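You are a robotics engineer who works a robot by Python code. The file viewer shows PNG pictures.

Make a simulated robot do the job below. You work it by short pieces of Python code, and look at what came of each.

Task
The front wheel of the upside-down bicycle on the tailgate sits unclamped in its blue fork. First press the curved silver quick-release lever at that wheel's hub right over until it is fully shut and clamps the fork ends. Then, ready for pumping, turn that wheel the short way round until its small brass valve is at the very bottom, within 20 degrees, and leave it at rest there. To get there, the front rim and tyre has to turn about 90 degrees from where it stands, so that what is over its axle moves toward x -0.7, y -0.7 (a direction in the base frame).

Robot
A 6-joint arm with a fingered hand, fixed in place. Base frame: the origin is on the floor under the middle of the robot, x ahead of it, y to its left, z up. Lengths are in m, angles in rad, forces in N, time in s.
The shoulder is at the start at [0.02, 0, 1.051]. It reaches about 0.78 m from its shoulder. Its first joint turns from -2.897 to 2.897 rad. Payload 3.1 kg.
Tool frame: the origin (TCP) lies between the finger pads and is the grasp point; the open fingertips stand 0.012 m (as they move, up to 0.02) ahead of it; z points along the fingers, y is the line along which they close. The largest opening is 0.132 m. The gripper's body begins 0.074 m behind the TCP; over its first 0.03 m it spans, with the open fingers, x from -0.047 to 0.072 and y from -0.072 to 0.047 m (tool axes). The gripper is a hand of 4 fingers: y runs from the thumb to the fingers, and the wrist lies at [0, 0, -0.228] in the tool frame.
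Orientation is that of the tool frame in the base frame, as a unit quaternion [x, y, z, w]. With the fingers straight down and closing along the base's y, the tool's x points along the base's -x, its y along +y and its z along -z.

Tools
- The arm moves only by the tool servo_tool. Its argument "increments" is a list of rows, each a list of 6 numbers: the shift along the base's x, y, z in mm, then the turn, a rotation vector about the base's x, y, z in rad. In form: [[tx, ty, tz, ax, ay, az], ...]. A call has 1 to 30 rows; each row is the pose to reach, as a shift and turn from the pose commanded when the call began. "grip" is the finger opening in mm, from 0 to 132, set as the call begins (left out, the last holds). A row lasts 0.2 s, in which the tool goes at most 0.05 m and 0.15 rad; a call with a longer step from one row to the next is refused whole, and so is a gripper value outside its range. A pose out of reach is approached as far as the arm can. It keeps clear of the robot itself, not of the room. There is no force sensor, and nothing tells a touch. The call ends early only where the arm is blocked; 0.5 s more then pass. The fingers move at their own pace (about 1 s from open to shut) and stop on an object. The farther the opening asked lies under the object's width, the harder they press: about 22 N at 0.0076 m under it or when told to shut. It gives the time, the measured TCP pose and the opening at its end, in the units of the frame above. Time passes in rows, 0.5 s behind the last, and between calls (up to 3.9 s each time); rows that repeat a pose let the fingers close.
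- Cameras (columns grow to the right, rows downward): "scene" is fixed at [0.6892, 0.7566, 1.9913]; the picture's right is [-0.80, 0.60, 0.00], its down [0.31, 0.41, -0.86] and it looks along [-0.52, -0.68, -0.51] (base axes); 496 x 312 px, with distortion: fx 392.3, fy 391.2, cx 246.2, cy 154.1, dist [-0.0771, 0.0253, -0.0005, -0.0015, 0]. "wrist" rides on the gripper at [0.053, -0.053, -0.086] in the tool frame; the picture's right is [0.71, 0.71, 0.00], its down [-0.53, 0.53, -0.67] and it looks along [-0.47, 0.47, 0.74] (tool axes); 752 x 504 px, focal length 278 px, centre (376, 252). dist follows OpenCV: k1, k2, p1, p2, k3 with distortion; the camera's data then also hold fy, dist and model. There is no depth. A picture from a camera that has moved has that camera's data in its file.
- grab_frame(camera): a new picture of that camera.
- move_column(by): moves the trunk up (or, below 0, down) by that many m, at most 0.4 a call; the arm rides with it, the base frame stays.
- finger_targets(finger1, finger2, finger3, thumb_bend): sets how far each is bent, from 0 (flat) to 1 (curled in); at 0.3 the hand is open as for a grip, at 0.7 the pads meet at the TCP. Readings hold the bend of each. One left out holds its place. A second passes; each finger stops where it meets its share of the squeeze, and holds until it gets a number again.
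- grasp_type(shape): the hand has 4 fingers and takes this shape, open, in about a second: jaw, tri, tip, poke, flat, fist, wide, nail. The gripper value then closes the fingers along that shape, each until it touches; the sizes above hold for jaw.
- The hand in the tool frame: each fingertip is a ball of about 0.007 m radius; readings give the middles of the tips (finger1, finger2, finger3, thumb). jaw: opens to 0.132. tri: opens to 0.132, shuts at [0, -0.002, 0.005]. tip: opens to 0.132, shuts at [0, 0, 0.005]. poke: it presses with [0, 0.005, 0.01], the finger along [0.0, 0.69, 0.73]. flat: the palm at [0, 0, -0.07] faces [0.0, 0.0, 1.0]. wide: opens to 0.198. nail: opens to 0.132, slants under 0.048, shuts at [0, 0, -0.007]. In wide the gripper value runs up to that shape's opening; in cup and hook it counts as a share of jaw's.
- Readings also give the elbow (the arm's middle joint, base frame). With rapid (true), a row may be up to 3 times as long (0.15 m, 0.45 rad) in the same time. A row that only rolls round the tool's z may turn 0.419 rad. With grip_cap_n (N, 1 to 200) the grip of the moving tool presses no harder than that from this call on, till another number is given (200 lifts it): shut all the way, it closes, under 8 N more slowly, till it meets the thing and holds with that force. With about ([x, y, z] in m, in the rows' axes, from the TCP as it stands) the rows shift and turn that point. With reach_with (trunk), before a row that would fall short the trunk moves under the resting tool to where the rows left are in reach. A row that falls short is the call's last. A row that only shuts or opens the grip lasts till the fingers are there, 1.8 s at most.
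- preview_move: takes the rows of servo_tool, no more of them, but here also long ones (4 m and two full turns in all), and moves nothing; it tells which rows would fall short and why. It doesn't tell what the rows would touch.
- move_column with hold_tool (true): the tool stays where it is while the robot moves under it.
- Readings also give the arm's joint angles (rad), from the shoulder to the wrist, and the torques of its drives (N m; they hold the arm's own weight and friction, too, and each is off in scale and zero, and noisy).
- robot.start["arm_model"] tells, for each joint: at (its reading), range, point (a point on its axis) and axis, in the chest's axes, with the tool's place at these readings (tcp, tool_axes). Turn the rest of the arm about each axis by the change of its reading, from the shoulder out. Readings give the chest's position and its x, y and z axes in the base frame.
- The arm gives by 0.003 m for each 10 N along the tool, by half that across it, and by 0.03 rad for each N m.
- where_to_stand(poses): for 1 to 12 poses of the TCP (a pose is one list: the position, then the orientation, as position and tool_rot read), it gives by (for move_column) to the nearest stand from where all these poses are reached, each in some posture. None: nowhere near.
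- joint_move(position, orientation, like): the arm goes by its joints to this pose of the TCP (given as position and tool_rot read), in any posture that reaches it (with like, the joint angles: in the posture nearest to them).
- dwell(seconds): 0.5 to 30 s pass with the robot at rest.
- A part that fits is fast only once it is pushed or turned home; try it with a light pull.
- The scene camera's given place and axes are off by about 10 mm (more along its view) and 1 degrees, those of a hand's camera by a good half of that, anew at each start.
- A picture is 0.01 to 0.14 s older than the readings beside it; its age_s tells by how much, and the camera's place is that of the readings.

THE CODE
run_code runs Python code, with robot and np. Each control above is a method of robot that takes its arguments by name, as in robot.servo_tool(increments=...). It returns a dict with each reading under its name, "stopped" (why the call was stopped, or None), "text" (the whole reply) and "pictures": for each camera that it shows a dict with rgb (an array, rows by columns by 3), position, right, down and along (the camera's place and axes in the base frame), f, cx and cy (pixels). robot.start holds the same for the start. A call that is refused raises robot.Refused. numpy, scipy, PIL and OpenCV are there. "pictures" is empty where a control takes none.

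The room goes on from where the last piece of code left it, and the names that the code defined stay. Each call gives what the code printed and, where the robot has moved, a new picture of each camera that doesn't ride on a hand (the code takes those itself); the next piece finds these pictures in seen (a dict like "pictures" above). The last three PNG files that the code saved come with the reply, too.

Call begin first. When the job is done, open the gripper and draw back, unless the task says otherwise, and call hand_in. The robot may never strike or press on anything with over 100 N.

Request:
begin()

```text
The code runs in /workdir/runs/start0.
time: 0.0
position: [0.2419, -0.0592, 1.1875]
tool_rot: [0.0, 1.0, 0.0, 0.0]
grip_width: 0.1322
shape: jaw
bend: [0.3, 0.3, 0.3, 0.3]
fingertips: [[0.0724, 0.0004, 0.0049], [0.0006, 0.072, 0.0056], [-0.0715, -0.0003, 0.0053], [0.0001, -0.0731, 0.0043]]
joint angles: [0.269, -0.223, 0.0, 1.58, 0.0, 1.784, -1.84]
joint torques: [-0.01, -2.78, 0.37, -4.12, -0.02, 0.02, -0.02]
elbow: [-0.0053, 0.007, 1.3268]
trunk travel left (down, up): [-0.175, 0.211]
chest position: [-0.0003, 0.0012, 1.05]
chest axes: [[1.0, 0.0, -0.0004], [0.0, 1.0, -0.0007], [0.0004, 0.0007, 1.0]]
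at 0 s; pictures: scene
```

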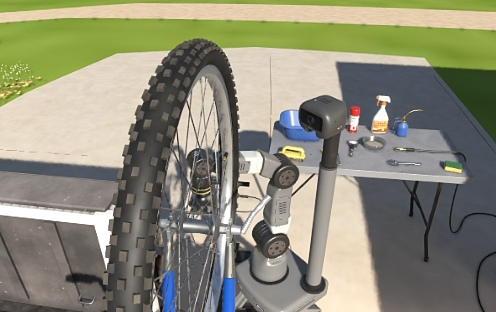

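```python
import json
from PIL import Image
s=robot.start
for k,v in s.items():
    if k!='pictures': print(k, v)
for k,v in s['pictures'].items():
    print(k,{a:b for a,b in v.items() if a!='rgb'})
im=Image.fromarray(s['pictures']['scene']['rgb']); im.resize((496*3,312*3),Image.LANCZOS).save('scene0.png')
r=robot.grab_frame(camera='wrist')
print(r['text'])
p=r['pictures']['wrist']
print({a:b for a,b in p.items() if a!='rgb'})
Image.fromarray(p['rgb']).save('w0.png')
```

```text
stopped None
text time: 0.0
position: [0.2419, -0.0592, 1.1875]
tool_rot: [0.0, 1.0, 0.0, 0.0]
grip_width: 0.1322
shape: jaw
bend: [0.3, 0.3, 0.3, 0.3]
fingertips: [[0.0724, 0.0004, 0.0049], [0.0006, 0.072, 0.0056], [-0.0715, -0.0003, 0.0053], [0.0001, -0.0731, 0.0043]]
joint angles: [0.269, -0.223, 0.0, 1.58, 0.0, 1.784, -1.84]
joint torques: [-0.01, -2.78, 0.37, -4.12, -0.02, 0.02, -0.02]
elbow: [-0.0053, 0.007, 1.3268]
trunk travel left (down, up): [-0.175, 0.211]
chest position: [-0.0003, 0.0012, 1.05]
chest axes: [[1.0, 0.0, -0.0004], [0.0, 1.0, -0.0007], [0.0004, 0.0007, 1.0]]
time 0.0
position [0.2419, -0.0592, 1.1875]
tool_rot [0.0, 1.0, 0.0, 0.0]
grip_width 0.1322
shape jaw
bend [0.3, 0.3, 0.3, 0.3]
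fingertips [[0.0724, 0.0004, 0.0049], [0.0006, 0.072, 0.0056], [-0.0715, -0.0003, 0.0053], [0.0001, -0.0731, 0.0043]]
joint angles [0.269, -0.223, 0.0, 1.58, 0.0, 1.784, -1.84]
joint torques [-0.01, -2.78, 0.37, -4.12, -0.02, 0.02, -0.02]
elbow [-0.0053, 0.007, 1.3268]
trunk travel left (down, up) [-0.175, 0.211]
chest position [-0.0003, 0.0012, 1.05]
chest axes [[1.0, 0.0, -0.0004], [0.0, 1.0, -0.0007], [0.0004, 0.0007, 1.0]]
arm_model {'at': [0.26896, -0.2227, 0.0, 1.58005, -0.00017, 1.78425, -1.83975], 'range': [[-2.86234, 2.86234], [-1.46608, 2.05949], [0.0, 0.0], [0.03491, 2.56563], [-2.86234, 2.86234], [-2.00713, 2.00713], [-3.00197, 3.00197]], 'point': [[0.0196, -0.0006, -0.1504], [0.0196, -0.0007, 0.0007], [0.002, 0.0041, 0.0811], [-0.0074, 0.0065, 0.276], [0.0672, -0.0141, 0.3272], [0.2404, -0.0618, 0.3662], [0.2404, -0.0618, 0.2962]], 'axis': [[0.0004, 0.0007, -1.0], [0.2657, 0.9641, 0.0007], [0.0, 0.0, 0.0], [0.2657, 0.9641, 0.0007], [0.9421, -0.2598, 0.2121], [0.2657, 0.964, 0.0007], [0.0005, 0.0006, -1.0]], 'slides': [False, False, False, False, False, False, False], 'tcp': [0.2405, -0.0617, 0.1383], 'tool_axes': [[-1.0, 0.0, -0.0005], [0.0, 1.0, 0.0006], [0.0005, 0.0006, -1.0]]}
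scene {'position': array([0.6892, 0.7566, 1.9913]), 'right': array([-0.7975,  0.6033,  0.    ]), 'down': array([ 0.3106,  0.4105, -0.8573]), 'along': array([-0.5172, -0.6837, -0.5148]), 'f': 392.3, 'cx': 246.2, 'cy': 154.1, 'fy': 391.2, 'dist': array([-0.0771,  0.0253, -0.0005, -0.0015,  0.    ]), 'model': 'radial', 'age_s': 0.055}
wrist {'position': array([ 0.1886, -0.1135,  1.2737]), 'right': array([-7.076e-01,  7.066e-01, -1.000e-04]), 'down': array([0.5266, 0.5275, 0.6666]), 'along': array([ 0.4711,  0.4717, -0.7455]), 'f': 278.2, 'cx': 376.0, 'cy': 252.0, 'age_s': 0.039}
taken
{'position': array([ 0.1886, -0.1135,  1.2737]), 'right': array([-7.076e-01,  7.066e-01, -1.000e-04]), 'down': array([0.5266, 0.5275, 0.6666]), 'along': array([ 0.4711,  0.4717, -0.7455]), 'f': 278.2, 'cx': 376.0, 'cy': 252.0, 'age_s': 0.039}
at 0 s; pictures: scene0.png, w0.png
```

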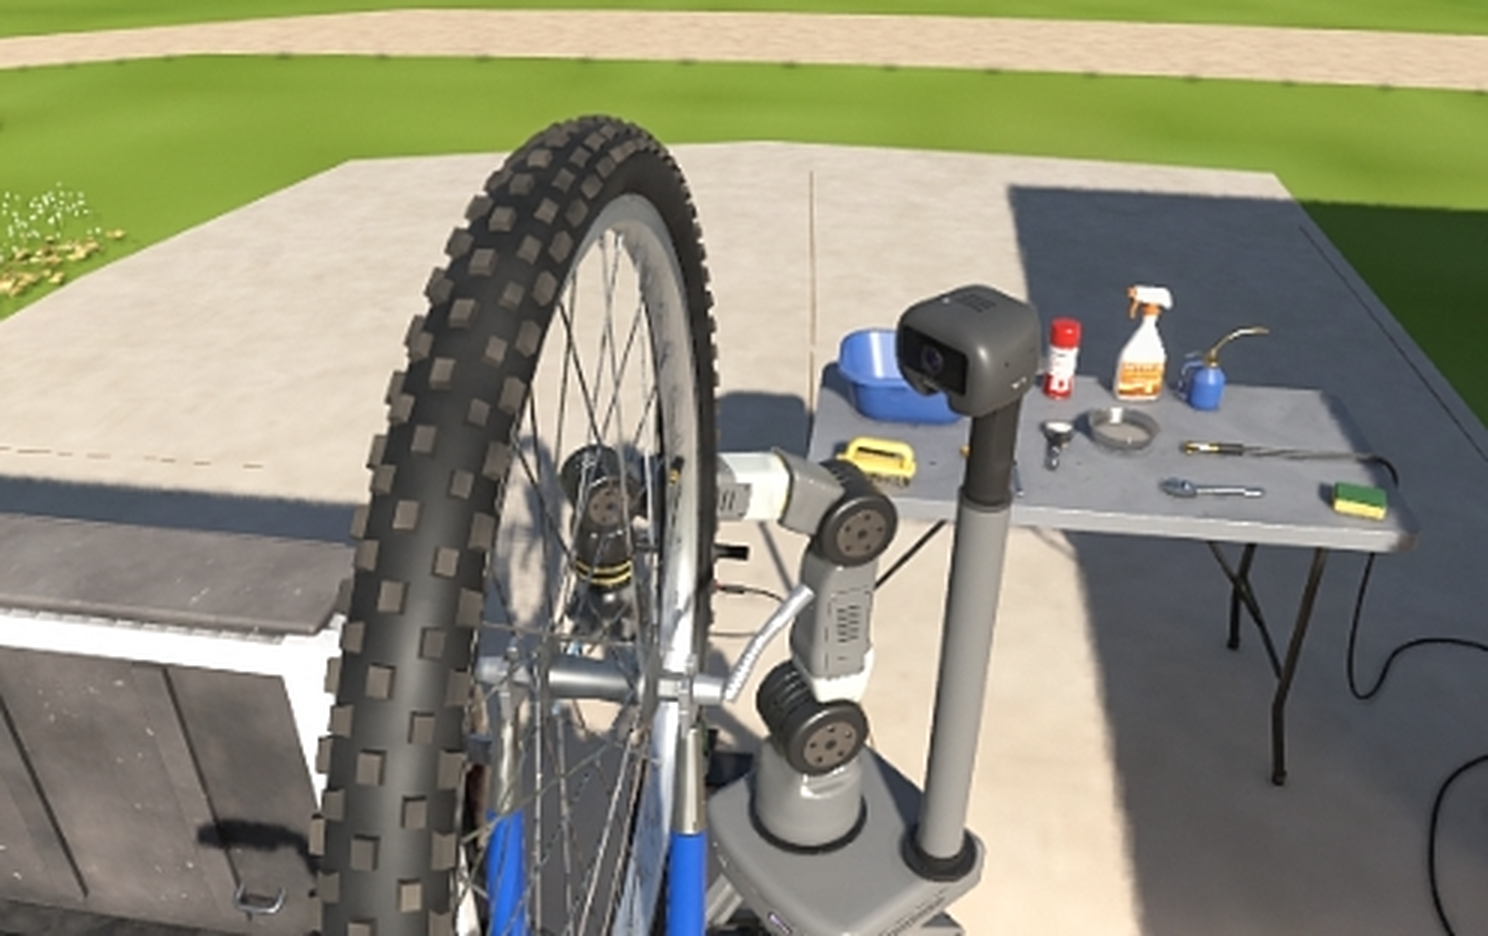

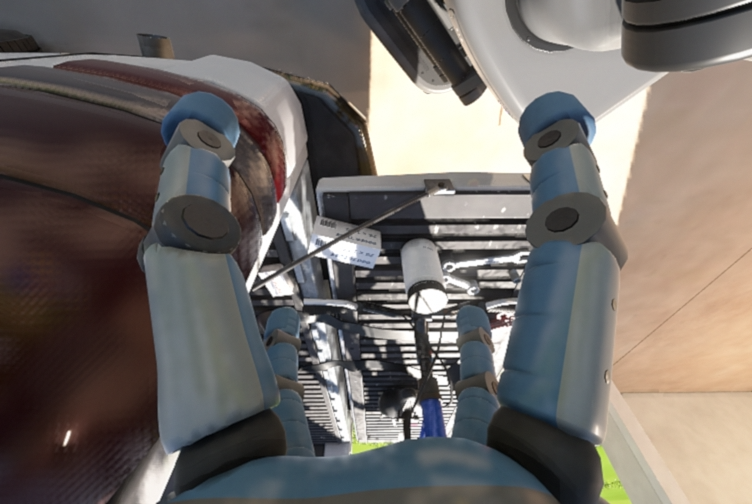

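```python
import cv2
from scipy.spatial.transform import Rotation as Rot
from scipy.optimize import least_squares
np.set_printoptions(precision=4,suppress=True)
AM=robot.start['arm_model']
def fk(q,chest=np.array([-0.0003,0.0012,1.05])):
    T=np.eye(4); pts=[]
    for i in range(7):
        p=np.array(AM['point'][i]); a=np.array(AM['axis'][i])
        pts.append((T@np.r_[p,1])[:3]+chest)
        if np.linalg.norm(a)<0.5: continue
        R=Rot.from_rotvec(a/np.linalg.norm(a)*(q[i]-AM['at'][i])).as_matrix()
        M=np.eye(4); M[:3,:3]=R; M[:3,3]=p-R@p
        T=T@M
    tcp=(T@np.r_[AM['tcp'],1])[:3]+chest
    R=T[:3,:3]@np.array(AM['tool_axes']).T
    return tcp,R,np.array(pts)
last=robot.start
def upd(r):
    global last
    if 'position' in r: last=r
    return r
def P(): return np.array(last['position'])
def RR(): return Rot.from_quat(last['tool_rot'])
def brief(r=None):
    r=r or last
    print('t',r['time'],'pos',r['position'],'rot',r['tool_rot'],'grip',r['grip_width'],'stop',r['stopped'])
    print('  q',r['joint angles'],'tq',r['joint torques'],'elbow',r['elbow'],'chest',r['chest position'])
def rows_to(p,R,step=0.03,astep=0.1,p0=None,R0=None):
    p0=P() if p0 is None else p0; R0=RR() if R0 is None else R0
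    d=np.array(p)-p0; rv=(R*R0.inv()).as_rotvec()
    n=int(max(1,np.ceil(np.linalg.norm(d)/step),np.ceil(np.linalg.norm(rv)/astep)))
    return [list(np.r_[d*1000*k/n,rv*k/n]) for k in range(1,n+1)]
def ray(pic,u,v):
    if 'dist' in pic:
        K=np.array([[pic['f'],0,pic['cx']],[0,pic['fy'],pic['cy']],[0,0,1]])
        x,y=cv2.undistortPoints(np.array([[[u,v]]],float),K,np.array(pic['dist']))[0,0]
    else: x,y=(u-pic['cx'])/pic['f'],(v-pic['cy'])/pic['f']
    d=np.array(pic['along'])+x*np.array(pic['right'])+y*np.array(pic['down'])
    return np.array(pic['position']),d/np.linalg.norm(d)
def proj(pic,X):
    X=np.atleast_2d(X)-np.array(pic['position'])
    c=np.c_[X@pic['right'],X@pic['down'],X@pic['along']]
    x=c[:,0]/c[:,2];y=c[:,1]/c[:,2]
    if 'dist' in pic:
        k1,k2,p1,p2,k3=pic['dist']; r2=x*x+y*y; f=1+k1*r2+k2*r2*r2
        x,y=x*f+2*p1*x*y+p2*(r2+2*x*x),y*f+p1*(r2+2*y*y)+2*p2*x*y
    return np.c_[pic['cx']+pic['f']*x,pic['cy']+pic.get('fy',pic['f'])*y]
def tri(obs):
    A=np.zeros((3,3));b=np.zeros(3)
    for pic,u,v in obs:
        o,d=ray(pic,u,v);M=np.eye(3)-np.outer(d,d);A+=M;b+=M@o
    X=np.linalg.solve(A,b)
    return X,[ (proj(pic,X)[0]-[u,v]).round(1) for pic,u,v in obs]
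PICS={}
def snap(name,cam='wrist',scale=2):
    p=robot.grab_frame(camera=cam)['pictures'][cam]; PICS[name]=p
    im=Image.fromarray(p['rgb']); im.resize((im.width*scale,im.height*scale),Image.LANCZOS).save(name+'.png'); return p
def crop(name,box,scale=6,out=None):
    im=Image.fromarray(PICS[name]['rgb']).crop(box); im.resize((im.width*scale,im.height*scale),Image.BICUBIC).save((out or name+'_c')+'.png')
PICS['s0']=robot.start['pictures']['scene']; PICS['w0']=p
print(fk(last['joint angles']))
Rn=Rot.from_rotvec(np.array([0.7071,-0.7071,0])*1.0)*RR()
print(Rn.as_matrix())
rows=rows_to(P()+[-0.0,0,0],Rn)
print(robot.preview_move(increments=rows)['text'])
crop('s0',(140,130,290,290),7)
```

```text
(array([ 0.2402, -0.0605,  1.1884]), array([[-1.    , -0.0002,  0.0011],
       [-0.0002,  1.    ,  0.0006],
       [-0.0011,  0.0006, -1.    ]]), array([[ 0.0193,  0.0006,  0.8996],
       [ 0.0193,  0.0005,  1.0507],
       [ 0.0017,  0.0053,  1.1311],
       [-0.0078,  0.0077,  1.326 ],
       [ 0.0668, -0.0129,  1.3772],
       [ 0.24  , -0.0606,  1.4163],
       [ 0.24  , -0.0606,  1.3463]]))
[[-0.7702 -0.2298  0.595 ]
 [ 0.2298  0.7702  0.595 ]
 [-0.595   0.595  -0.5403]]
every row is in reach
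fingertips at the last pose, as now bent (base frame): [[0.188, -0.041, 1.143], [0.227, -0.002, 1.229], [0.299, -0.074, 1.229], [0.261, -0.114, 1.142]]
at 0 s; pictures: scene, s0_c.png
```

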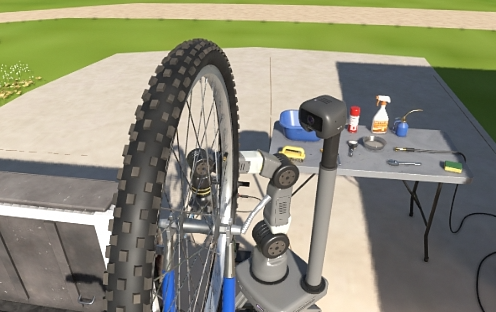

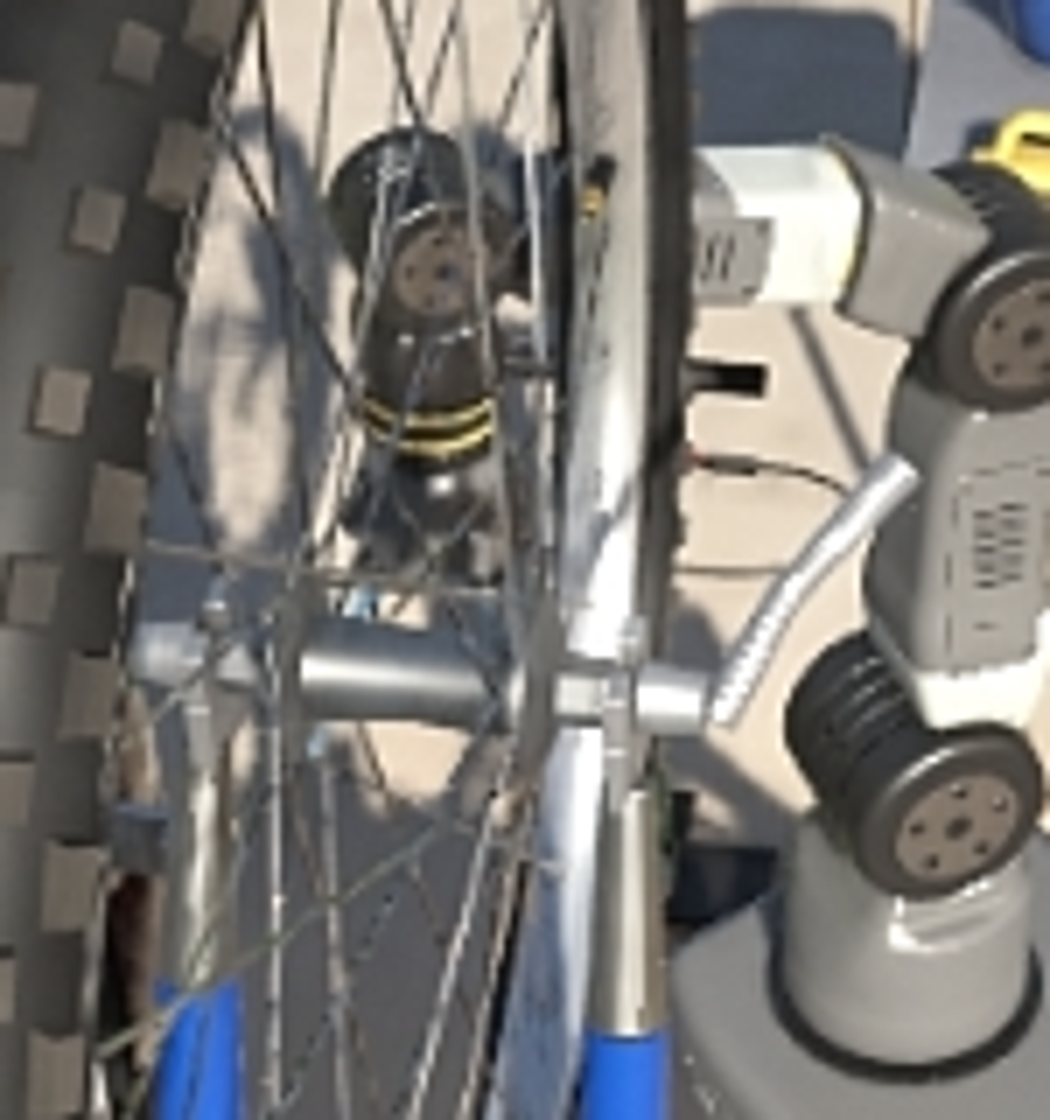

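```python
Rn=Rot.from_rotvec(np.array([0.7071,-0.7071,0])*0.9)*RR()
r=upd(robot.servo_tool(increments=rows_to(P()+[0,0,0.0],Rn)));brief()
print(fk(last['joint angles'],np.array(last['chest position'])))
snap('w1')
```

```text
t 2.2 pos [0.2401, -0.0615, 1.1881] rot [-0.001, 0.9, 0.306, 0.31] grip 0.1322 stop None
  q [1.108, -0.351, 0.0, 2.009, 0.862, 1.763, -2.63] tq [-0.67, -1.28, 0.33, -4.28, 0.55, 0.18, -0.04] elbow [-0.0102, 0.0543, 1.3203] chest [-0.0004, 0.001, 1.05]
(array([ 0.2395, -0.0612,  1.189 ]), array([[-0.8082, -0.1903,  0.5573],
       [ 0.1905,  0.811 ,  0.5531],
       [-0.5572,  0.5532, -0.6192]]), array([[ 0.0192,  0.0004,  0.8996],
       [ 0.0192,  0.0003,  1.0507],
       [ 0.0065,  0.0256,  1.1281],
       [-0.009 ,  0.0563,  1.3202],
       [ 0.0307, -0.0234,  1.3461],
       [ 0.1126, -0.1873,  1.3301],
       [ 0.1515, -0.1485,  1.2867]]))
at 2 s; pictures: scene, w1.png
```

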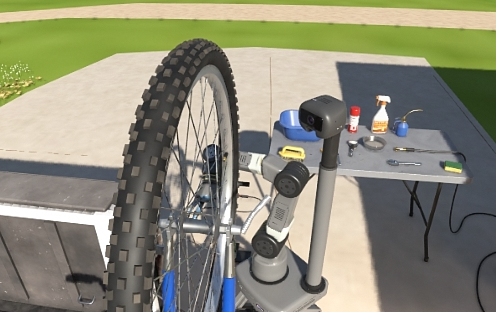

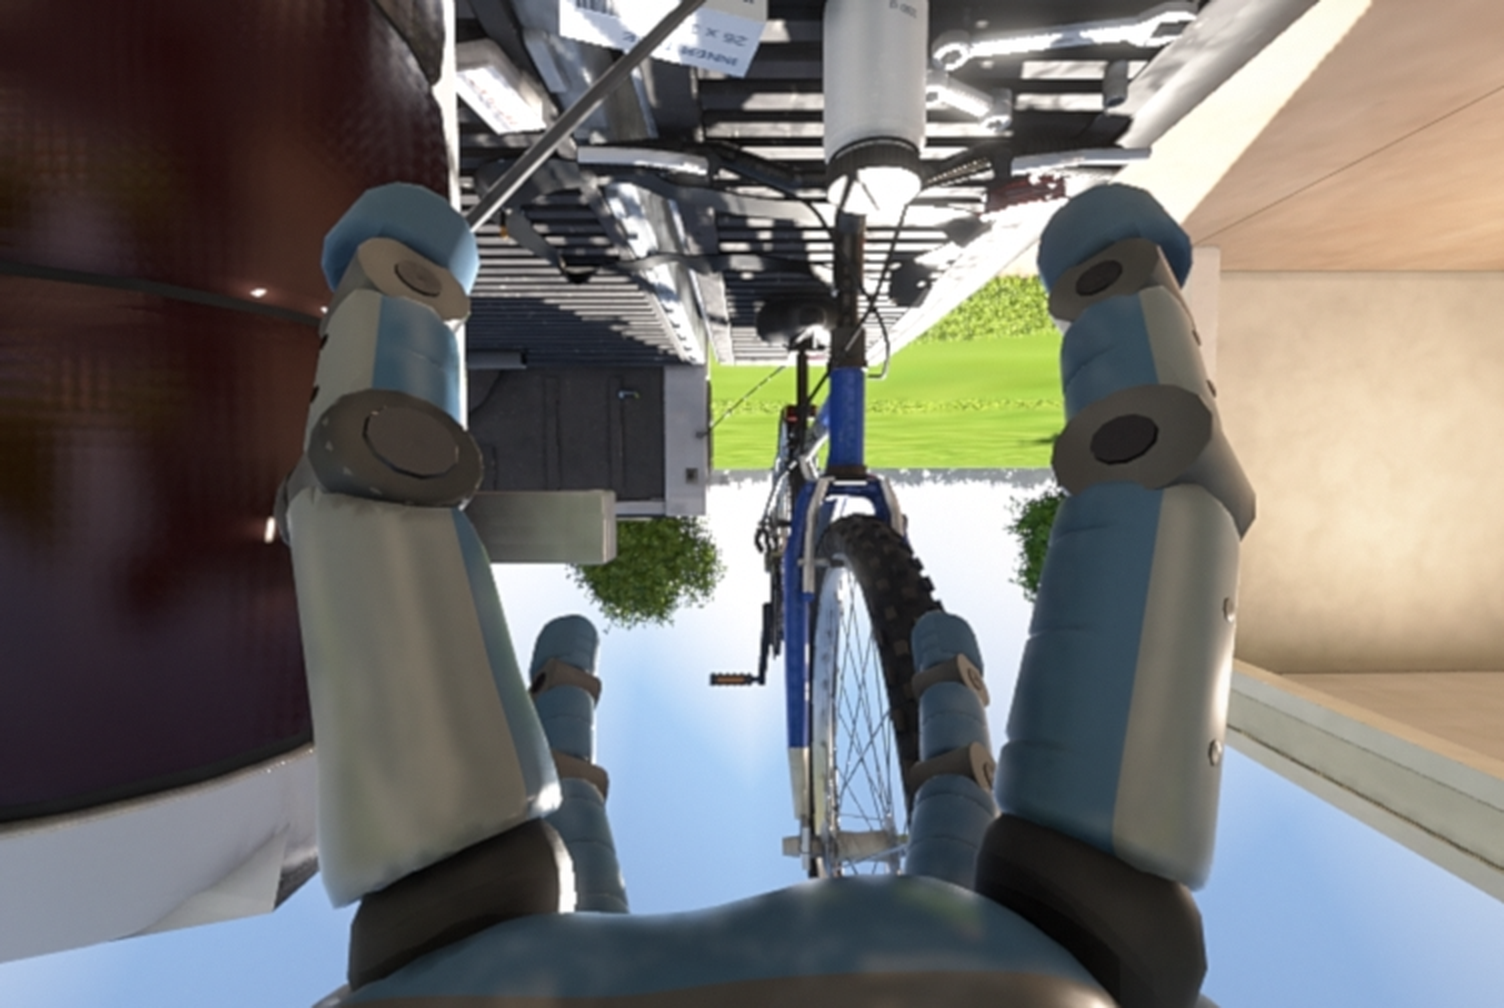

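```python
crop('w1',(360,230,520,450),5)
print(tri([(PICS['w1'],392,423),(PICS['s0'],140+130/7,130+655/7)]))
print(tri([(PICS['w1'],398,374),(PICS['s0'],140+198/7,130+988/7)]))
print({a:b for a,b in PICS['w1'].items() if a!='rgb'})
```

```text
(array([0.4937, 0.2384, 1.5331]), [array([ 1. , -2.5]), array([-0.8, -2.3])])
(array([0.5106, 0.2813, 1.4603]), [array([ 3. , -1.9]), array([-3.3, -2.2])])
{'position': array([ 0.1598, -0.1422,  1.1835]), 'right': array([-0.7068,  0.7074, -0.0036]), 'down': array([-0.0456, -0.0404,  0.9982]), 'along': array([0.7059, 0.7057, 0.0608]), 'f': 278.2, 'cx': 376.0, 'cy': 252.0, 'age_s': 0.046}
at 2 s; pictures: w1_c.png
```

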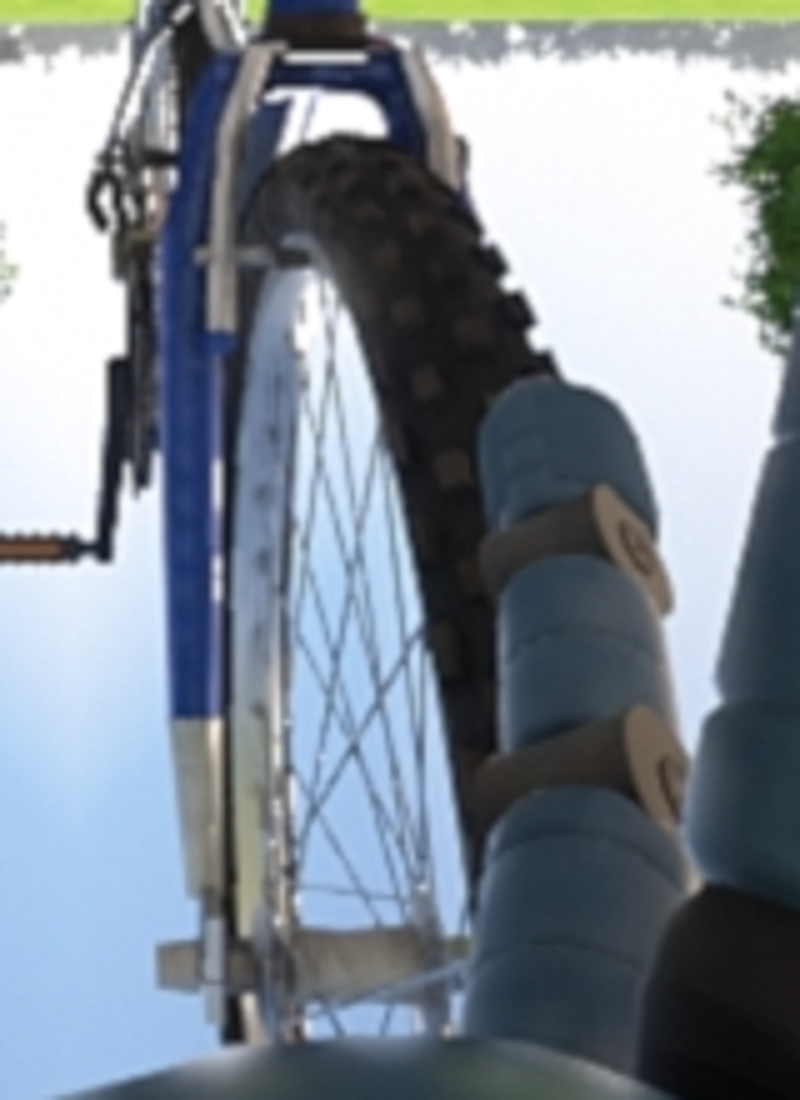

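```python
def sa(X):
    X=np.asarray(X); return np.stack([(X[...,0]+X[...,1])*0.70711,(X[...,1]-X[...,0])*0.70711,X[...,2]],-1)
def xy(S):
    S=np.asarray(S,float); return np.stack([(S[...,0]-S[...,1])*0.70711,(S[...,0]+S[...,1])*0.70711,S[...,2]],-1)
for nm,a,b in [('bottle',(428,299),(438,95)),('headtube',(431,400),(424,185)),('spanner',(447,268),(474,27)),('lever',(304,301),(290,77))]:
    X,e=tri([(PICS['w0'],*a),(PICS['w1'],*b)]); print(nm,X,sa(X),e)
crop('w0',(240,150,560,460),4)
```

```text
bottle [0.3792 0.1958 0.9914] [ 0.4065 -0.1297  0.9914] [array([ 0.2, -0. ]), array([-0.2, -0. ])]
headtube [0.4843 0.3162 1.0851] [ 0.566  -0.1188  1.0851] [array([-0.6, -0.1]), array([0.5, 0. ])]
spanner [0.3779 0.2916 0.8546] [ 0.4733 -0.061   0.8546] [array([ 0.5, -0.1]), array([-0.7,  0. ])]
lever [0.6258 0.1091 0.9065] [ 0.5196 -0.3653  0.9065] [array([-0.3, -0.1]), array([ 0.4, -0. ])]
at 2 s; pictures: w0_c.png
```

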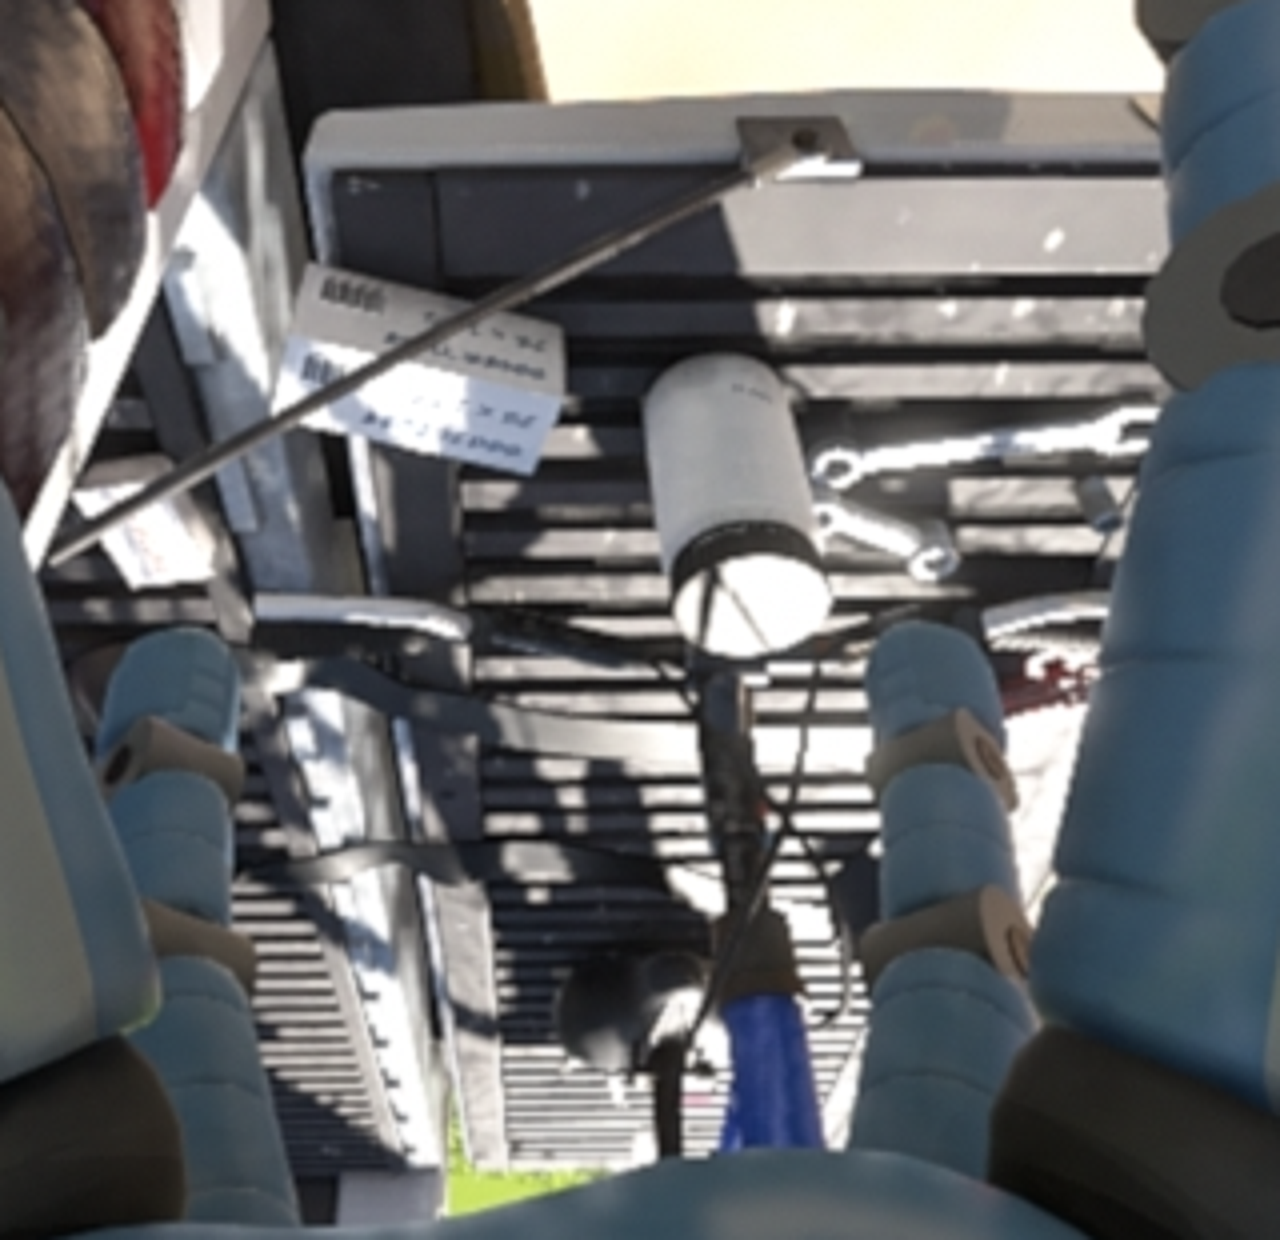

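```python
HUB=np.array([0.519,-0.109,1.533])  # s,a,z
def chest(): return np.array(last['chest position'])
IDX=[0,1,3,4,5,6]
LO=np.array(AM['range'])[:,0];HI=np.array(AM['range'])[:,1]
def ik(p,R,q0,ch=None):
    ch=chest() if ch is None else ch
    Rm=R.as_matrix()
    def f(x):
        q=np.zeros(7);q[IDX]=x
        t,Rr,_=fk(q,ch)
        return np.r_[(t-p),0.2*Rot.from_matrix(Rr@Rm.T).as_rotvec()]
    x0=np.clip(np.array(q0)[IDX],LO[IDX]+1e-3,HI[IDX]-1e-3)
    o=least_squares(f,x0,bounds=(LO[IDX],HI[IDX]),xtol=1e-6,ftol=1e-8,max_nfev=60)
    q=np.zeros(7);q[IDX]=o.x
    return q,np.linalg.norm(o.fun)
def seg(a,b,r,n=8): return [np.r_[np.array(a)+(np.array(b)-np.array(a))*t,r] for t in np.linspace(0,1,n)]
def spheres(q,ch=None,open_=0.073):
    ch=chest() if ch is None else ch
    t,R,p=fk(q,ch)
    L={'upper':seg(p[1],p[3],0.06),'fore':seg(p[3],p[4],0.055,4)+seg(p[4],p[5],0.05),'wrist':seg(p[5],t+R@[0,0,-0.115],0.05),
       'cam':[np.r_[t+R@[0.053,-0.053,-0.09],0.028]]}
    F=[]
    for d in ([1,0],[0,1],[-1,0],[0,-1]):
        d=np.array(d)
        F+=seg(t+R@np.r_[d*0.035,-0.08],t+R@np.r_[d*max(0.04,0.9*open_),-0.035],0.012,4)+seg(t+R@np.r_[d*max(0.04,0.9*open_),-0.035],t+R@np.r_[d*open_,0.005],0.008,4)
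    L['fing']=F
    return {k:np.array(v) for k,v in L.items()}
def dseg(X,a,b):
    a=np.array(a);b=np.array(b);t=np.clip((X-a)@(b-a)/((b-a)@(b-a)),0,1);return np.linalg.norm(X-(a+t[:,None]*(b-a)),axis=1)
def obst(X,ch):
    S=sa(X);d=S-HUB;r=np.hypot(d[:,0],d[:,2])
    o={'tyre':np.hypot(r-0.305,d[:,1])-0.03,
       'spokes':np.hypot(np.maximum(r-0.28,0),np.maximum(np.abs(d[:,1])-0.035*np.clip(1-r/0.28,0,1),0)),
       'fork':np.minimum(dseg(S,HUB+[0,0.052,0],HUB+[0.04,0.055,-0.36]),dseg(S,HUB+[0,-0.052,0],HUB+[0.04,-0.055,-0.36]))-0.017,
       'gate':np.hypot(np.maximum(0.24-S[:,0],0),np.maximum(S[:,2]-0.87,0)),
       'bottle':dseg(S,[0.4065,-0.13,0.85],[0.4065,-0.13,0.97])-0.04,
       'cable':dseg(S,[0.26,-0.05,0.85],[0.27,-0.42,1.18])-0.005,
       'truck':S[:,1]+0.36,
       'mast':dseg(X,[-0.087,0.132,0.85],[-0.087,0.132,ch[2]+0.5])-0.035}
    return o
def clear(q,ch=None,open_=0.073,skip=()):
    ch=chest() if ch is None else ch
    out=[]
    for k,v in spheres(q,ch,open_).items():
        for o,d in obst(v[:,:3],ch).items():
            if (k,o) in skip or o in skip or k in skip: continue
            out.append((round(float((d-v[:,3]).min()),3),k,o))
    return sorted(out)
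def simpath(poses,q0=None,ch=None,open_=0.073,skip=(),every=1):
    q=np.array(last['joint angles']) if q0 is None else q0
    for i,(p,R) in enumerate(poses):
        q,e=ik(p,R,q,ch)
        if i%every==0 or i==len(poses)-1: print(i,sa(p).round(3),q.round(2),'err %.3f'%e,clear(q,ch,open_,skip)[:3])
    return q
def interp(p0,R0,p1,R1,step=0.03,astep=0.1):
    return [(p0+np.array(r[:3])/1000,Rot.from_rotvec(r[3:])*R0) for r in rows_to(p1,R1,step,astep,np.array(p0),R0)]
def jinterp(q0,q1,n,ch=None):
    out=[]
    for t in np.linspace(0,1,n+1)[1:]:
        p,R,_=fk(np.array(q0)+(np.array(q1)-q0)*t,chest() if ch is None else ch); out.append((p,Rot.from_matrix(R)))
    return out
q0=np.array(last['joint angles'])
print(clear(q0)[:5])
qa=np.array([0.35,-0.2,0,2.2,0,1.0,-1.84])
print(fk(qa)[0],fk(qa)[2][5],fk(qa)[1][:,2])
qb=qa.copy();qb[0]=-1.25
poses=jinterp(q0,qa,12)+jinterp(qa,qb,16)
simpath(poses,open_=0.02)
```

```text
[(0.014, 'upper', 'mast'), (0.019, 'fore', 'mast'), (0.088, 'fing', 'truck'), (0.098, 'fore', 'truck'), (0.098, 'wrist', 'truck')]
[ 0.2733 -0.0922  1.0191] [ 0.243  -0.0813  1.2447] [ 0.1331 -0.0477 -0.99  ]
0 [ 0.126 -0.215  1.169] [ 1.04 -0.34  0.    2.02  0.79  1.7  -2.56] err 0.000 [(0.016, 'upper', 'mast'), (0.021, 'fore', 'mast'), (0.091, 'fore', 'truck')]
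1 [ 0.126 -0.216  1.149] [ 0.98 -0.33  0.    2.04  0.72  1.64 -2.5 ] err 0.000 [(0.019, 'upper', 'mast'), (0.024, 'fore', 'mast'), (0.084, 'fore', 'truck')]
2 [ 0.125 -0.218  1.13 ] [ 0.92 -0.31  0.    2.06  0.65  1.57 -2.43] err 0.000 [(0.022, 'upper', 'mast'), (0.027, 'fore', 'mast'), (0.079, 'fore', 'truck')]
3 [ 0.123 -0.22   1.112] [ 0.86 -0.3   0.    2.07  0.57  1.51 -2.37] err 0.000 [(0.025, 'upper', 'mast'), (0.03, 'fore', 'mast'), (0.075, 'fore', 'truck')]
4 [ 0.121 -0.222  1.095] [ 0.79 -0.29  0.    2.09  0.5   1.45 -2.3 ] err 0.000 [(0.029, 'upper', 'mast'), (0.034, 'fore', 'mast'), (0.071, 'fore', 'truck')]
5 [ 0.119 -0.225  1.08 ] [ 0.73 -0.28  0.    2.1   0.43  1.38 -2.23] err 0.000 [(0.033, 'upper', 'mast'), (0.038, 'fore', 'mast'), (0.069, 'fore', 'truck')]
6 [ 0.118 -0.229  1.066] [ 0.67 -0.26  0.    2.12  0.36  1.32 -2.17] err 0.000 [(0.037, 'upper', 'mast'), (0.042, 'fore', 'mast'), (0.068, 'fore', 'truck')]
7 [ 0.117 -0.233  1.054] [ 0.6  -0.25  0.    2.14  0.29  1.25 -2.1 ] err 0.000 [(0.041, 'upper', 'mast'), (0.046, 'fore', 'mast'), (0.068, 'fore', 'truck')]
8 [ 0.117 -0.239  1.043] [ 0.54 -0.24  0.    2.15  0.22  1.19 -2.04] err 0.000 [(0.045, 'upper', 'mast'), (0.05, 'fore', 'mast'), (0.07, 'fore', 'truck')]
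9 [ 0.119 -0.245  1.034] [ 0.48 -0.23  0.    2.17  0.14  1.13 -1.97] err 0.000 [(0.049, 'upper', 'mast'), (0.054, 'fore', 'mast'), (0.069, 'wrist', 'truck')]
10 [ 0.122 -0.252  1.026] [ 0.41 -0.21  0.    2.18  0.07  1.06 -1.91] err 0.000 [(0.052, 'upper', 'mast'), (0.057, 'fore', 'mast'), (0.067, 'wrist', 'truck')]
11 [ 0.128 -0.258  1.019] [ 0.35 -0.2   0.    2.2   0.    1.   -1.84] err 0.000 [(0.056, 'upper', 'mast'), (0.061, 'fore', 'mast'), (0.064, 'fing', 'truck')]
12 [ 0.152 -0.246  1.019] [ 0.25 -0.2   0.    2.2  -0.    1.   -1.84] err 0.000 [(0.058, 'upper', 'mast'), (0.063, 'fore', 'mast'), (0.072, 'fing', 'cable')]
13 [ 0.174 -0.231  1.019] [ 0.15 -0.2   0.    2.2  -0.    1.   -1.84] err 0.000 [(0.05, 'fing', 'cable'), (0.059, 'upper', 'mast'), (0.064, 'fore', 'mast')]
14 [ 0.195 -0.214  1.019] [ 0.05 -0.2   0.    2.2  -0.    1.   -1.84] err 0.000 [(0.037, 'fing', 'cable'), (0.061, 'upper', 'mast'), (0.066, 'fore', 'mast')]
15 [ 0.214 -0.195  1.019] [-0.05 -0.2   0.    2.2  -0.    1.   -1.84] err 0.000 [(0.026, 'fing', 'cable'), (0.063, 'upper', 'mast'), (0.067, 'fore', 'tyre')]
16 [ 0.231 -0.174  1.019] [-0.15 -0.2   0.    2.2  -0.    1.   -1.84] err 0.000 [(0.027, 'fing', 'cable'), (0.049, 'fore', 'tyre'), (0.049, 'wrist', 'tyre')]
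17 [ 0.246 -0.151  1.019] [-0.25 -0.2   0.    2.2  -0.    1.   -1.84] err 0.000 [(0.034, 'fore', 'tyre'), (0.034, 'wrist', 'tyre'), (0.035, 'fing', 'cable')]
18 [ 0.259 -0.127  1.019] [-0.35 -0.2   0.    2.2  -0.    1.   -1.84] err 0.000 [(0.024, 'fore', 'tyre'), (0.024, 'wrist', 'tyre'), (0.046, 'fing', 'cable')]
19 [ 0.269 -0.102  1.019] [-0.45 -0.2   0.    2.2  -0.    1.   -1.84] err 0.000 [(0.019, 'fore', 'tyre'), (0.019, 'wrist', 'tyre'), (0.062, 'fing', 'cable')]
20 [ 0.277 -0.076  1.019] [-0.55 -0.2   0.    2.2  -0.    1.   -1.84] err 0.000 [(0.021, 'fore', 'tyre'), (0.021, 'wrist', 'tyre'), (0.073, 'upper', 'mast')]
21 [ 0.282 -0.05   1.019] [-0.65 -0.2   0.    2.2  -0.    1.   -1.84] err 0.000 [(0.03, 'fore', 'tyre'), (0.03, 'wrist', 'tyre'), (0.074, 'upper', 'mast')]
22 [ 0.284 -0.023  1.019] [-0.75 -0.2   0.    2.2  -0.    1.   -1.84] err 0.000 [(0.044, 'fore', 'tyre'), (0.044, 'wrist', 'tyre'), (0.074, 'upper', 'mast')]
23 [0.284 0.004 1.019] [-0.85 -0.2   0.    2.2  -0.    1.   -1.84] err 0.000 [(0.062, 'fore', 'tyre'), (0.062, 'wrist', 'tyre'), (0.074, 'upper', 'mast')]
24 [0.281 0.031 1.019] [-0.95 -0.2   0.    2.2  -0.    1.   -1.84] err 0.000 [(0.073, 'fore', 'mast'), (0.074, 'upper', 'mast'), (0.082, 'fore', 'tyre')]
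25 [0.275 0.057 1.019] [-1.05 -0.2   0.    2.2  -0.    1.   -1.84] err 0.000 [(0.068, 'fore', 'mast'), (0.074, 'upper', 'mast'), (0.103, 'fore', 'tyre')]
26 [0.266 0.083 1.019] [-1.15 -0.2   0.    2.2   0.    1.   -1.84] err 0.000 [(0.061, 'fore', 'mast'), (0.074, 'upper', 'mast'), (0.121, 'fore', 'tyre')]
27 [0.256 0.108 1.019] [-1.25 -0.2   0.    2.2   0.    1.   -1.84] err 0.000 [(0.054, 'fore', 'mast'), (0.074, 'upper', 'mast'), (0.119, 'wrist', 'mast')]
at 2 s; pictures: none, as the robot has not moved
```

```python
for qa in ([0.35,-0.4,0,2.45,0,0.6,-1.84],[0.35,-0.45,0,2.5,0,0.7,-1.84],[0.35,-0.35,0,2.45,0,0.6,-1.84],[0.35,-0.5,0,2.4,0,0.9,-1.84]):
    qa=np.array(qa); print(qa,fk(qa)[0],fk(qa)[2][5],fk(qa)[1][:,2])
    m={}
    for j in np.linspace(0.35,-1.25,17):
        q=qa.copy();q[0]=j
        for d,k,o in clear(q,open_=0.02): m[(k,o)]=min(m.get((k,o),9),d)
    print(sorted((v,k) for k,v in m.items())[:6])
```

```text
[ 0.35 -0.4   0.    2.45  0.    0.6  -1.84] [ 0.2889 -0.0979  1.0211] [ 0.1878 -0.0611  1.222 ] [ 0.4439 -0.1613 -0.8815]
[(0.016, ('upper', 'mast')), (0.017, ('fing', 'cable')), (0.021, ('fore', 'mast')), (0.063, ('fing', 'truck')), (0.07, ('fing', 'bottle')), (0.077, ('fore', 'tyre'))]
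[ 0.35 -0.45  0.    2.5   0.    0.7  -1.84] [ 0.2572 -0.0863  1.0073] [ 0.1753 -0.0566  1.2179] [ 0.359  -0.1302 -0.9242]
[(0.009, ('upper', 'mast')), (0.014, ('fore', 'mast')), (0.035, ('fing', 'cable')), (0.076, ('wrist', 'mast')), (0.089, ('fing', 'truck')), (0.09, ('fore', 'tyre'))]
[ 0.35 -0.35  0.    2.45  0.    0.6  -1.84] [ 0.2872 -0.0972  1.0068] [ 0.1956 -0.064   1.2128] [ 0.402  -0.1459 -0.904 ]
[(0.011, ('fing', 'cable')), (0.025, ('upper', 'mast')), (0.03, ('fore', 'mast')), (0.063, ('fing', 'truck')), (0.065, ('fing', 'bottle')), (0.077, ('fore', 'tyre'))]
[ 0.35 -0.5   0.    2.4   0.    0.9  -1.84] [ 0.2456 -0.0821  1.0376] [ 0.1738 -0.056   1.2523] [ 0.3152 -0.1142 -0.9421]
[(0.002, ('upper', 'mast')), (0.007, ('fore', 'mast')), (0.062, ('fing', 'cable')), (0.069, ('fore', 'tyre')), (0.069, ('wrist', 'tyre')), (0.075, ('wrist', 'mast'))]
at 2 s; pictures: none, as the robot has not moved
```

```python
def run(poses,grip=None,hold=0,**kw):
    """poses: list of (p,R) absolute; sent in chunks relative to the tracked commanded pose"""
    global CMD
    for i in range(0,len(poses),28):
        ch=poses[i:i+28]
        if hold and i+28>=len(poses): ch=ch+[ch[-1]]*min(hold,30-len(ch))
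        p0,R0=CMD
        rows=[[float(x) for x in np.r_[(np.array(p)-p0)*1000,(R*R0.inv()).as_rotvec()]] for p,R in ch]
        a=dict(increments=rows,**kw)
        if grip is not None: a['grip']=grip
        r=upd(robot.servo_tool(**a))
        CMD=(np.array(ch[-1][0]),ch[-1][1])
        err=np.linalg.norm(P()-CMD[0]); aerr=(RR()*CMD[1].inv()).magnitude()
        if r['stopped'] or err>0.012:
            print('STOP/ERR',r['stopped'],err,aerr); print(r['text']); 
            if r['stopped']: CMD=(P(),RR())
            return False
    print('ok err %.4f %.4f'%(err,aerr),'sa',sa(P()),'q',last['joint angles'],'tq',last['joint torques'],'grip',last['grip_width'],'chest z',last['chest position'][2],'t',last['time'])
    return True
CMD=(np.array([0.2419,-0.0592,1.1875]),Rn)
q0=np.array(last['joint angles'])
qa=np.array([0.25,-0.38,0,2.42,0,0.85,-1.84]); qb=qa.copy(); qb[0]=-1.25
pa=jinterp(q0,qa,14)
simpath(pa,open_=0.02,every=3)
simpath(jinterp(qa,qb,16),q0=qa,open_=0.02,every=2)
rows=[list(np.r_[(p-CMD[0])*1000,(R*CMD[1].inv()).as_rotvec()]) for p,R in pa+jinterp(qa,qb,16)]
print(robot.preview_move(increments=rows)['text'])
```

```text
0 [ 0.128 -0.212  1.17 ] [ 1.05 -0.35  0.    2.04  0.8   1.7  -2.57] err 0.000 [(0.012, 'upper', 'mast'), (0.017, 'fore', 'mast'), (0.095, 'fore', 'truck')]
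3 [ 0.13  -0.209  1.115] [ 0.86 -0.36  0.    2.13  0.62  1.5  -2.4 ] err 0.000 [(0.009, 'upper', 'mast'), (0.014, 'fore', 'mast'), (0.091, 'fore', 'truck')]
6 [ 0.127 -0.207  1.069] [ 0.68 -0.37  0.    2.21  0.43  1.31 -2.23] err 0.000 [(0.01, 'upper', 'mast'), (0.015, 'fore', 'mast'), (0.095, 'fore', 'truck')]
9 [ 0.125 -0.211  1.034] [ 0.5  -0.37  0.    2.3   0.25  1.11 -2.07] err 0.000 [(0.014, 'upper', 'mast'), (0.019, 'fore', 'mast'), (0.104, 'wrist', 'truck')]
12 [ 0.132 -0.219  1.011] [ 0.31 -0.38  0.    2.39  0.06  0.92 -1.9 ] err 0.000 [(0.022, 'upper', 'mast'), (0.027, 'fore', 'mast'), (0.097, 'fing', 'cable')]
13 [ 0.138 -0.222  1.005] [ 0.25 -0.38  0.    2.42  0.    0.85 -1.84] err 0.000 [(0.025, 'upper', 'mast'), (0.03, 'fore', 'mast'), (0.089, 'fing', 'cable')]
0 [ 0.156 -0.209  1.005] [ 0.16 -0.38  0.    2.42 -0.    0.85 -1.84] err 0.000 [(0.031, 'upper', 'mast'), (0.036, 'fore', 'mast'), (0.072, 'fing', 'cable')]
2 [ 0.191 -0.179  1.005] [-0.03 -0.38  0.    2.42 -0.    0.85 -1.84] err 0.000 [(0.044, 'upper', 'mast'), (0.047, 'fing', 'cable'), (0.049, 'fore', 'mast')]
4 [ 0.218 -0.143  1.005] [-0.22 -0.38  0.    2.42 -0.    0.85 -1.84] err 0.000 [(0.043, 'fing', 'cable'), (0.057, 'upper', 'mast'), (0.062, 'fore', 'mast')]
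6 [ 0.239 -0.103  1.005] [-0.41 -0.38  0.    2.42 -0.    0.85 -1.84] err 0.000 [(0.056, 'fing', 'cable'), (0.068, 'upper', 'mast'), (0.07, 'fore', 'tyre')]
8 [ 0.252 -0.059  1.005] [-0.59 -0.38  0.    2.42 -0.    0.85 -1.84] err 0.000 [(0.073, 'fore', 'tyre'), (0.073, 'wrist', 'tyre'), (0.074, 'upper', 'mast')]
10 [ 0.256 -0.014  1.005] [-0.78 -0.38  0.    2.42  0.    0.85 -1.84] err 0.000 [(0.074, 'upper', 'mast'), (0.078, 'fore', 'mast'), (0.088, 'fore', 'tyre')]
12 [0.252 0.031 1.005] [-0.97 -0.38  0.    2.42  0.    0.85 -1.84] err 0.000 [(0.074, 'fore', 'mast'), (0.074, 'upper', 'mast'), (0.111, 'fore', 'tyre')]
14 [0.24  0.075 1.005] [-1.16 -0.38  0.    2.42  0.    0.85 -1.84] err 0.000 [(0.065, 'fore', 'mast'), (0.074, 'upper', 'mast'), (0.1, 'wrist', 'mast')]
15 [0.231 0.095 1.005] [-1.25 -0.38  0.    2.42  0.    0.85 -1.84] err 0.000 [(0.057, 'fore', 'mast'), (0.074, 'upper', 'mast'), (0.085, 'wrist', 'mast')]
every row is in reach
fingertips at the last pose, as now bent (base frame): [[0.092, 0.16, 0.984], [0.023, 0.234, 0.997], [0.098, 0.3, 1.019], [0.168, 0.226, 1.007]]
at 2 s; pictures: scene
```

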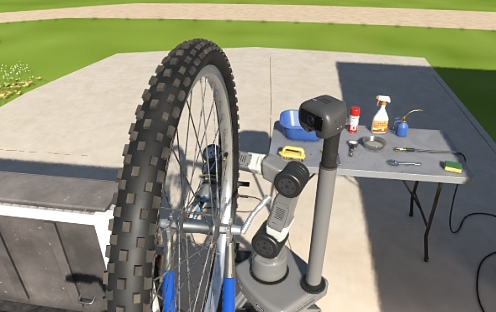

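```python
run(pa[:8],grip=132); snap('w2',scale=1)
print({a:b for a,b in PICS['w2'].items() if a!='rgb'})
```

```text
ok err 0.0007 0.0031 sa [ 0.1257 -0.2085  1.0556] q [0.628, -0.37, 0.0, 2.241, 0.368, 1.25, -2.185] tq [0.41, -2.02, 0.31, -4.4, 0.21, 0.08, -0.07] grip 0.1322 chest z 1.05 t 5.0
{'position': array([ 0.158 , -0.1239,  1.1116]), 'right': array([-0.6167,  0.7851,  0.058 ]), 'down': array([0.4032, 0.2517, 0.8798]), 'along': array([ 0.676 ,  0.566 , -0.4718]), 'f': 278.2, 'cx': 376.0, 'cy': 252.0, 'age_s': 0.048}
at 5 s; pictures: scene, w2.png
```

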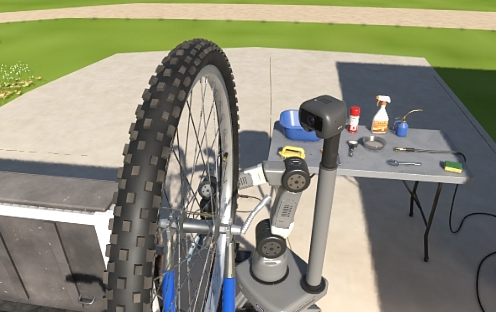

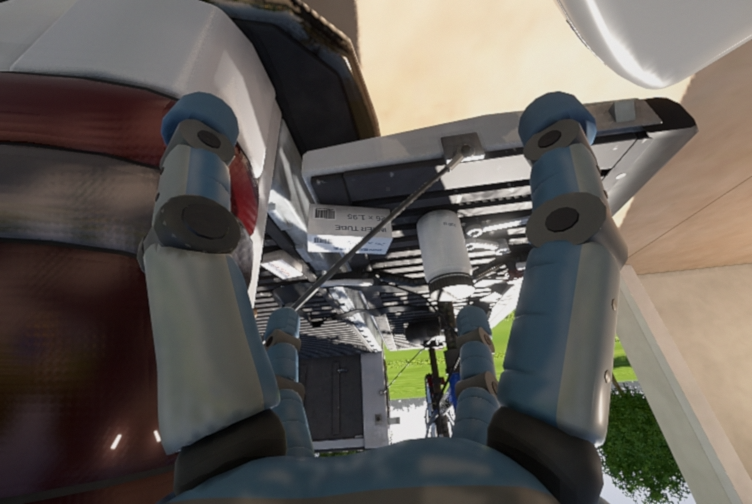

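```python
X,e=tri([(PICS['w0'],441,184.5),(PICS['w2'],466,150)]);print(sa(X),e)
def plane(pic,a,b):
    o,d1=ray(pic,*a);_,d2=ray(pic,*b);n=np.cross(d1,d2);return o,n/np.linalg.norm(n)
o,n=plane(PICS['w2'],(462,154),(297,306))
for uv in [(428,194),(340,240),(300,264),(253,289)]:
    o2,d=ray(PICS['w0'],*uv); t=(o-o2)@n/(d@n); print(sa(o2+t*d))
```

```text
[ 0.2844 -0.1016  0.8414] [array([ 0.3, -0. ]), array([-0.4,  0.1])]
[ 0.2942 -0.1253  0.8565]
[ 0.2958 -0.2629  0.9776]
[ 0.3062 -0.3124  1.0142]
[ 0.3071 -0.36    1.0559]
at 5 s; pictures: none, as the robot has not moved
```

```python
run([CMD]*4,grip=20)
ok=run(pa[8:]+jinterp(qa,qb,16))
snap('w3',scale=1)
```

```text
ok err 0.0006 0.0031 sa [ 0.1255 -0.2084  1.0557] q [0.63, -0.37, 0.0, 2.241, 0.368, 1.251, -2.185] tq [-0.19, -1.6, 0.34, -4.41, 0.19, -0.02, -0.04] grip 0.0207 chest z 1.05 t 8.1
ok err 0.0030 0.0052 sa [0.2277 0.0953 1.0056] q [-1.262, -0.396, 0.0, 2.424, -0.007, 0.859, -1.822] tq [0.09, -1.24, 0.32, -4.46, 0.05, -0.23, -0.04] grip 0.0209 chest z 1.05 t 13.0
at 13 s; pictures: scene, w3.png
```

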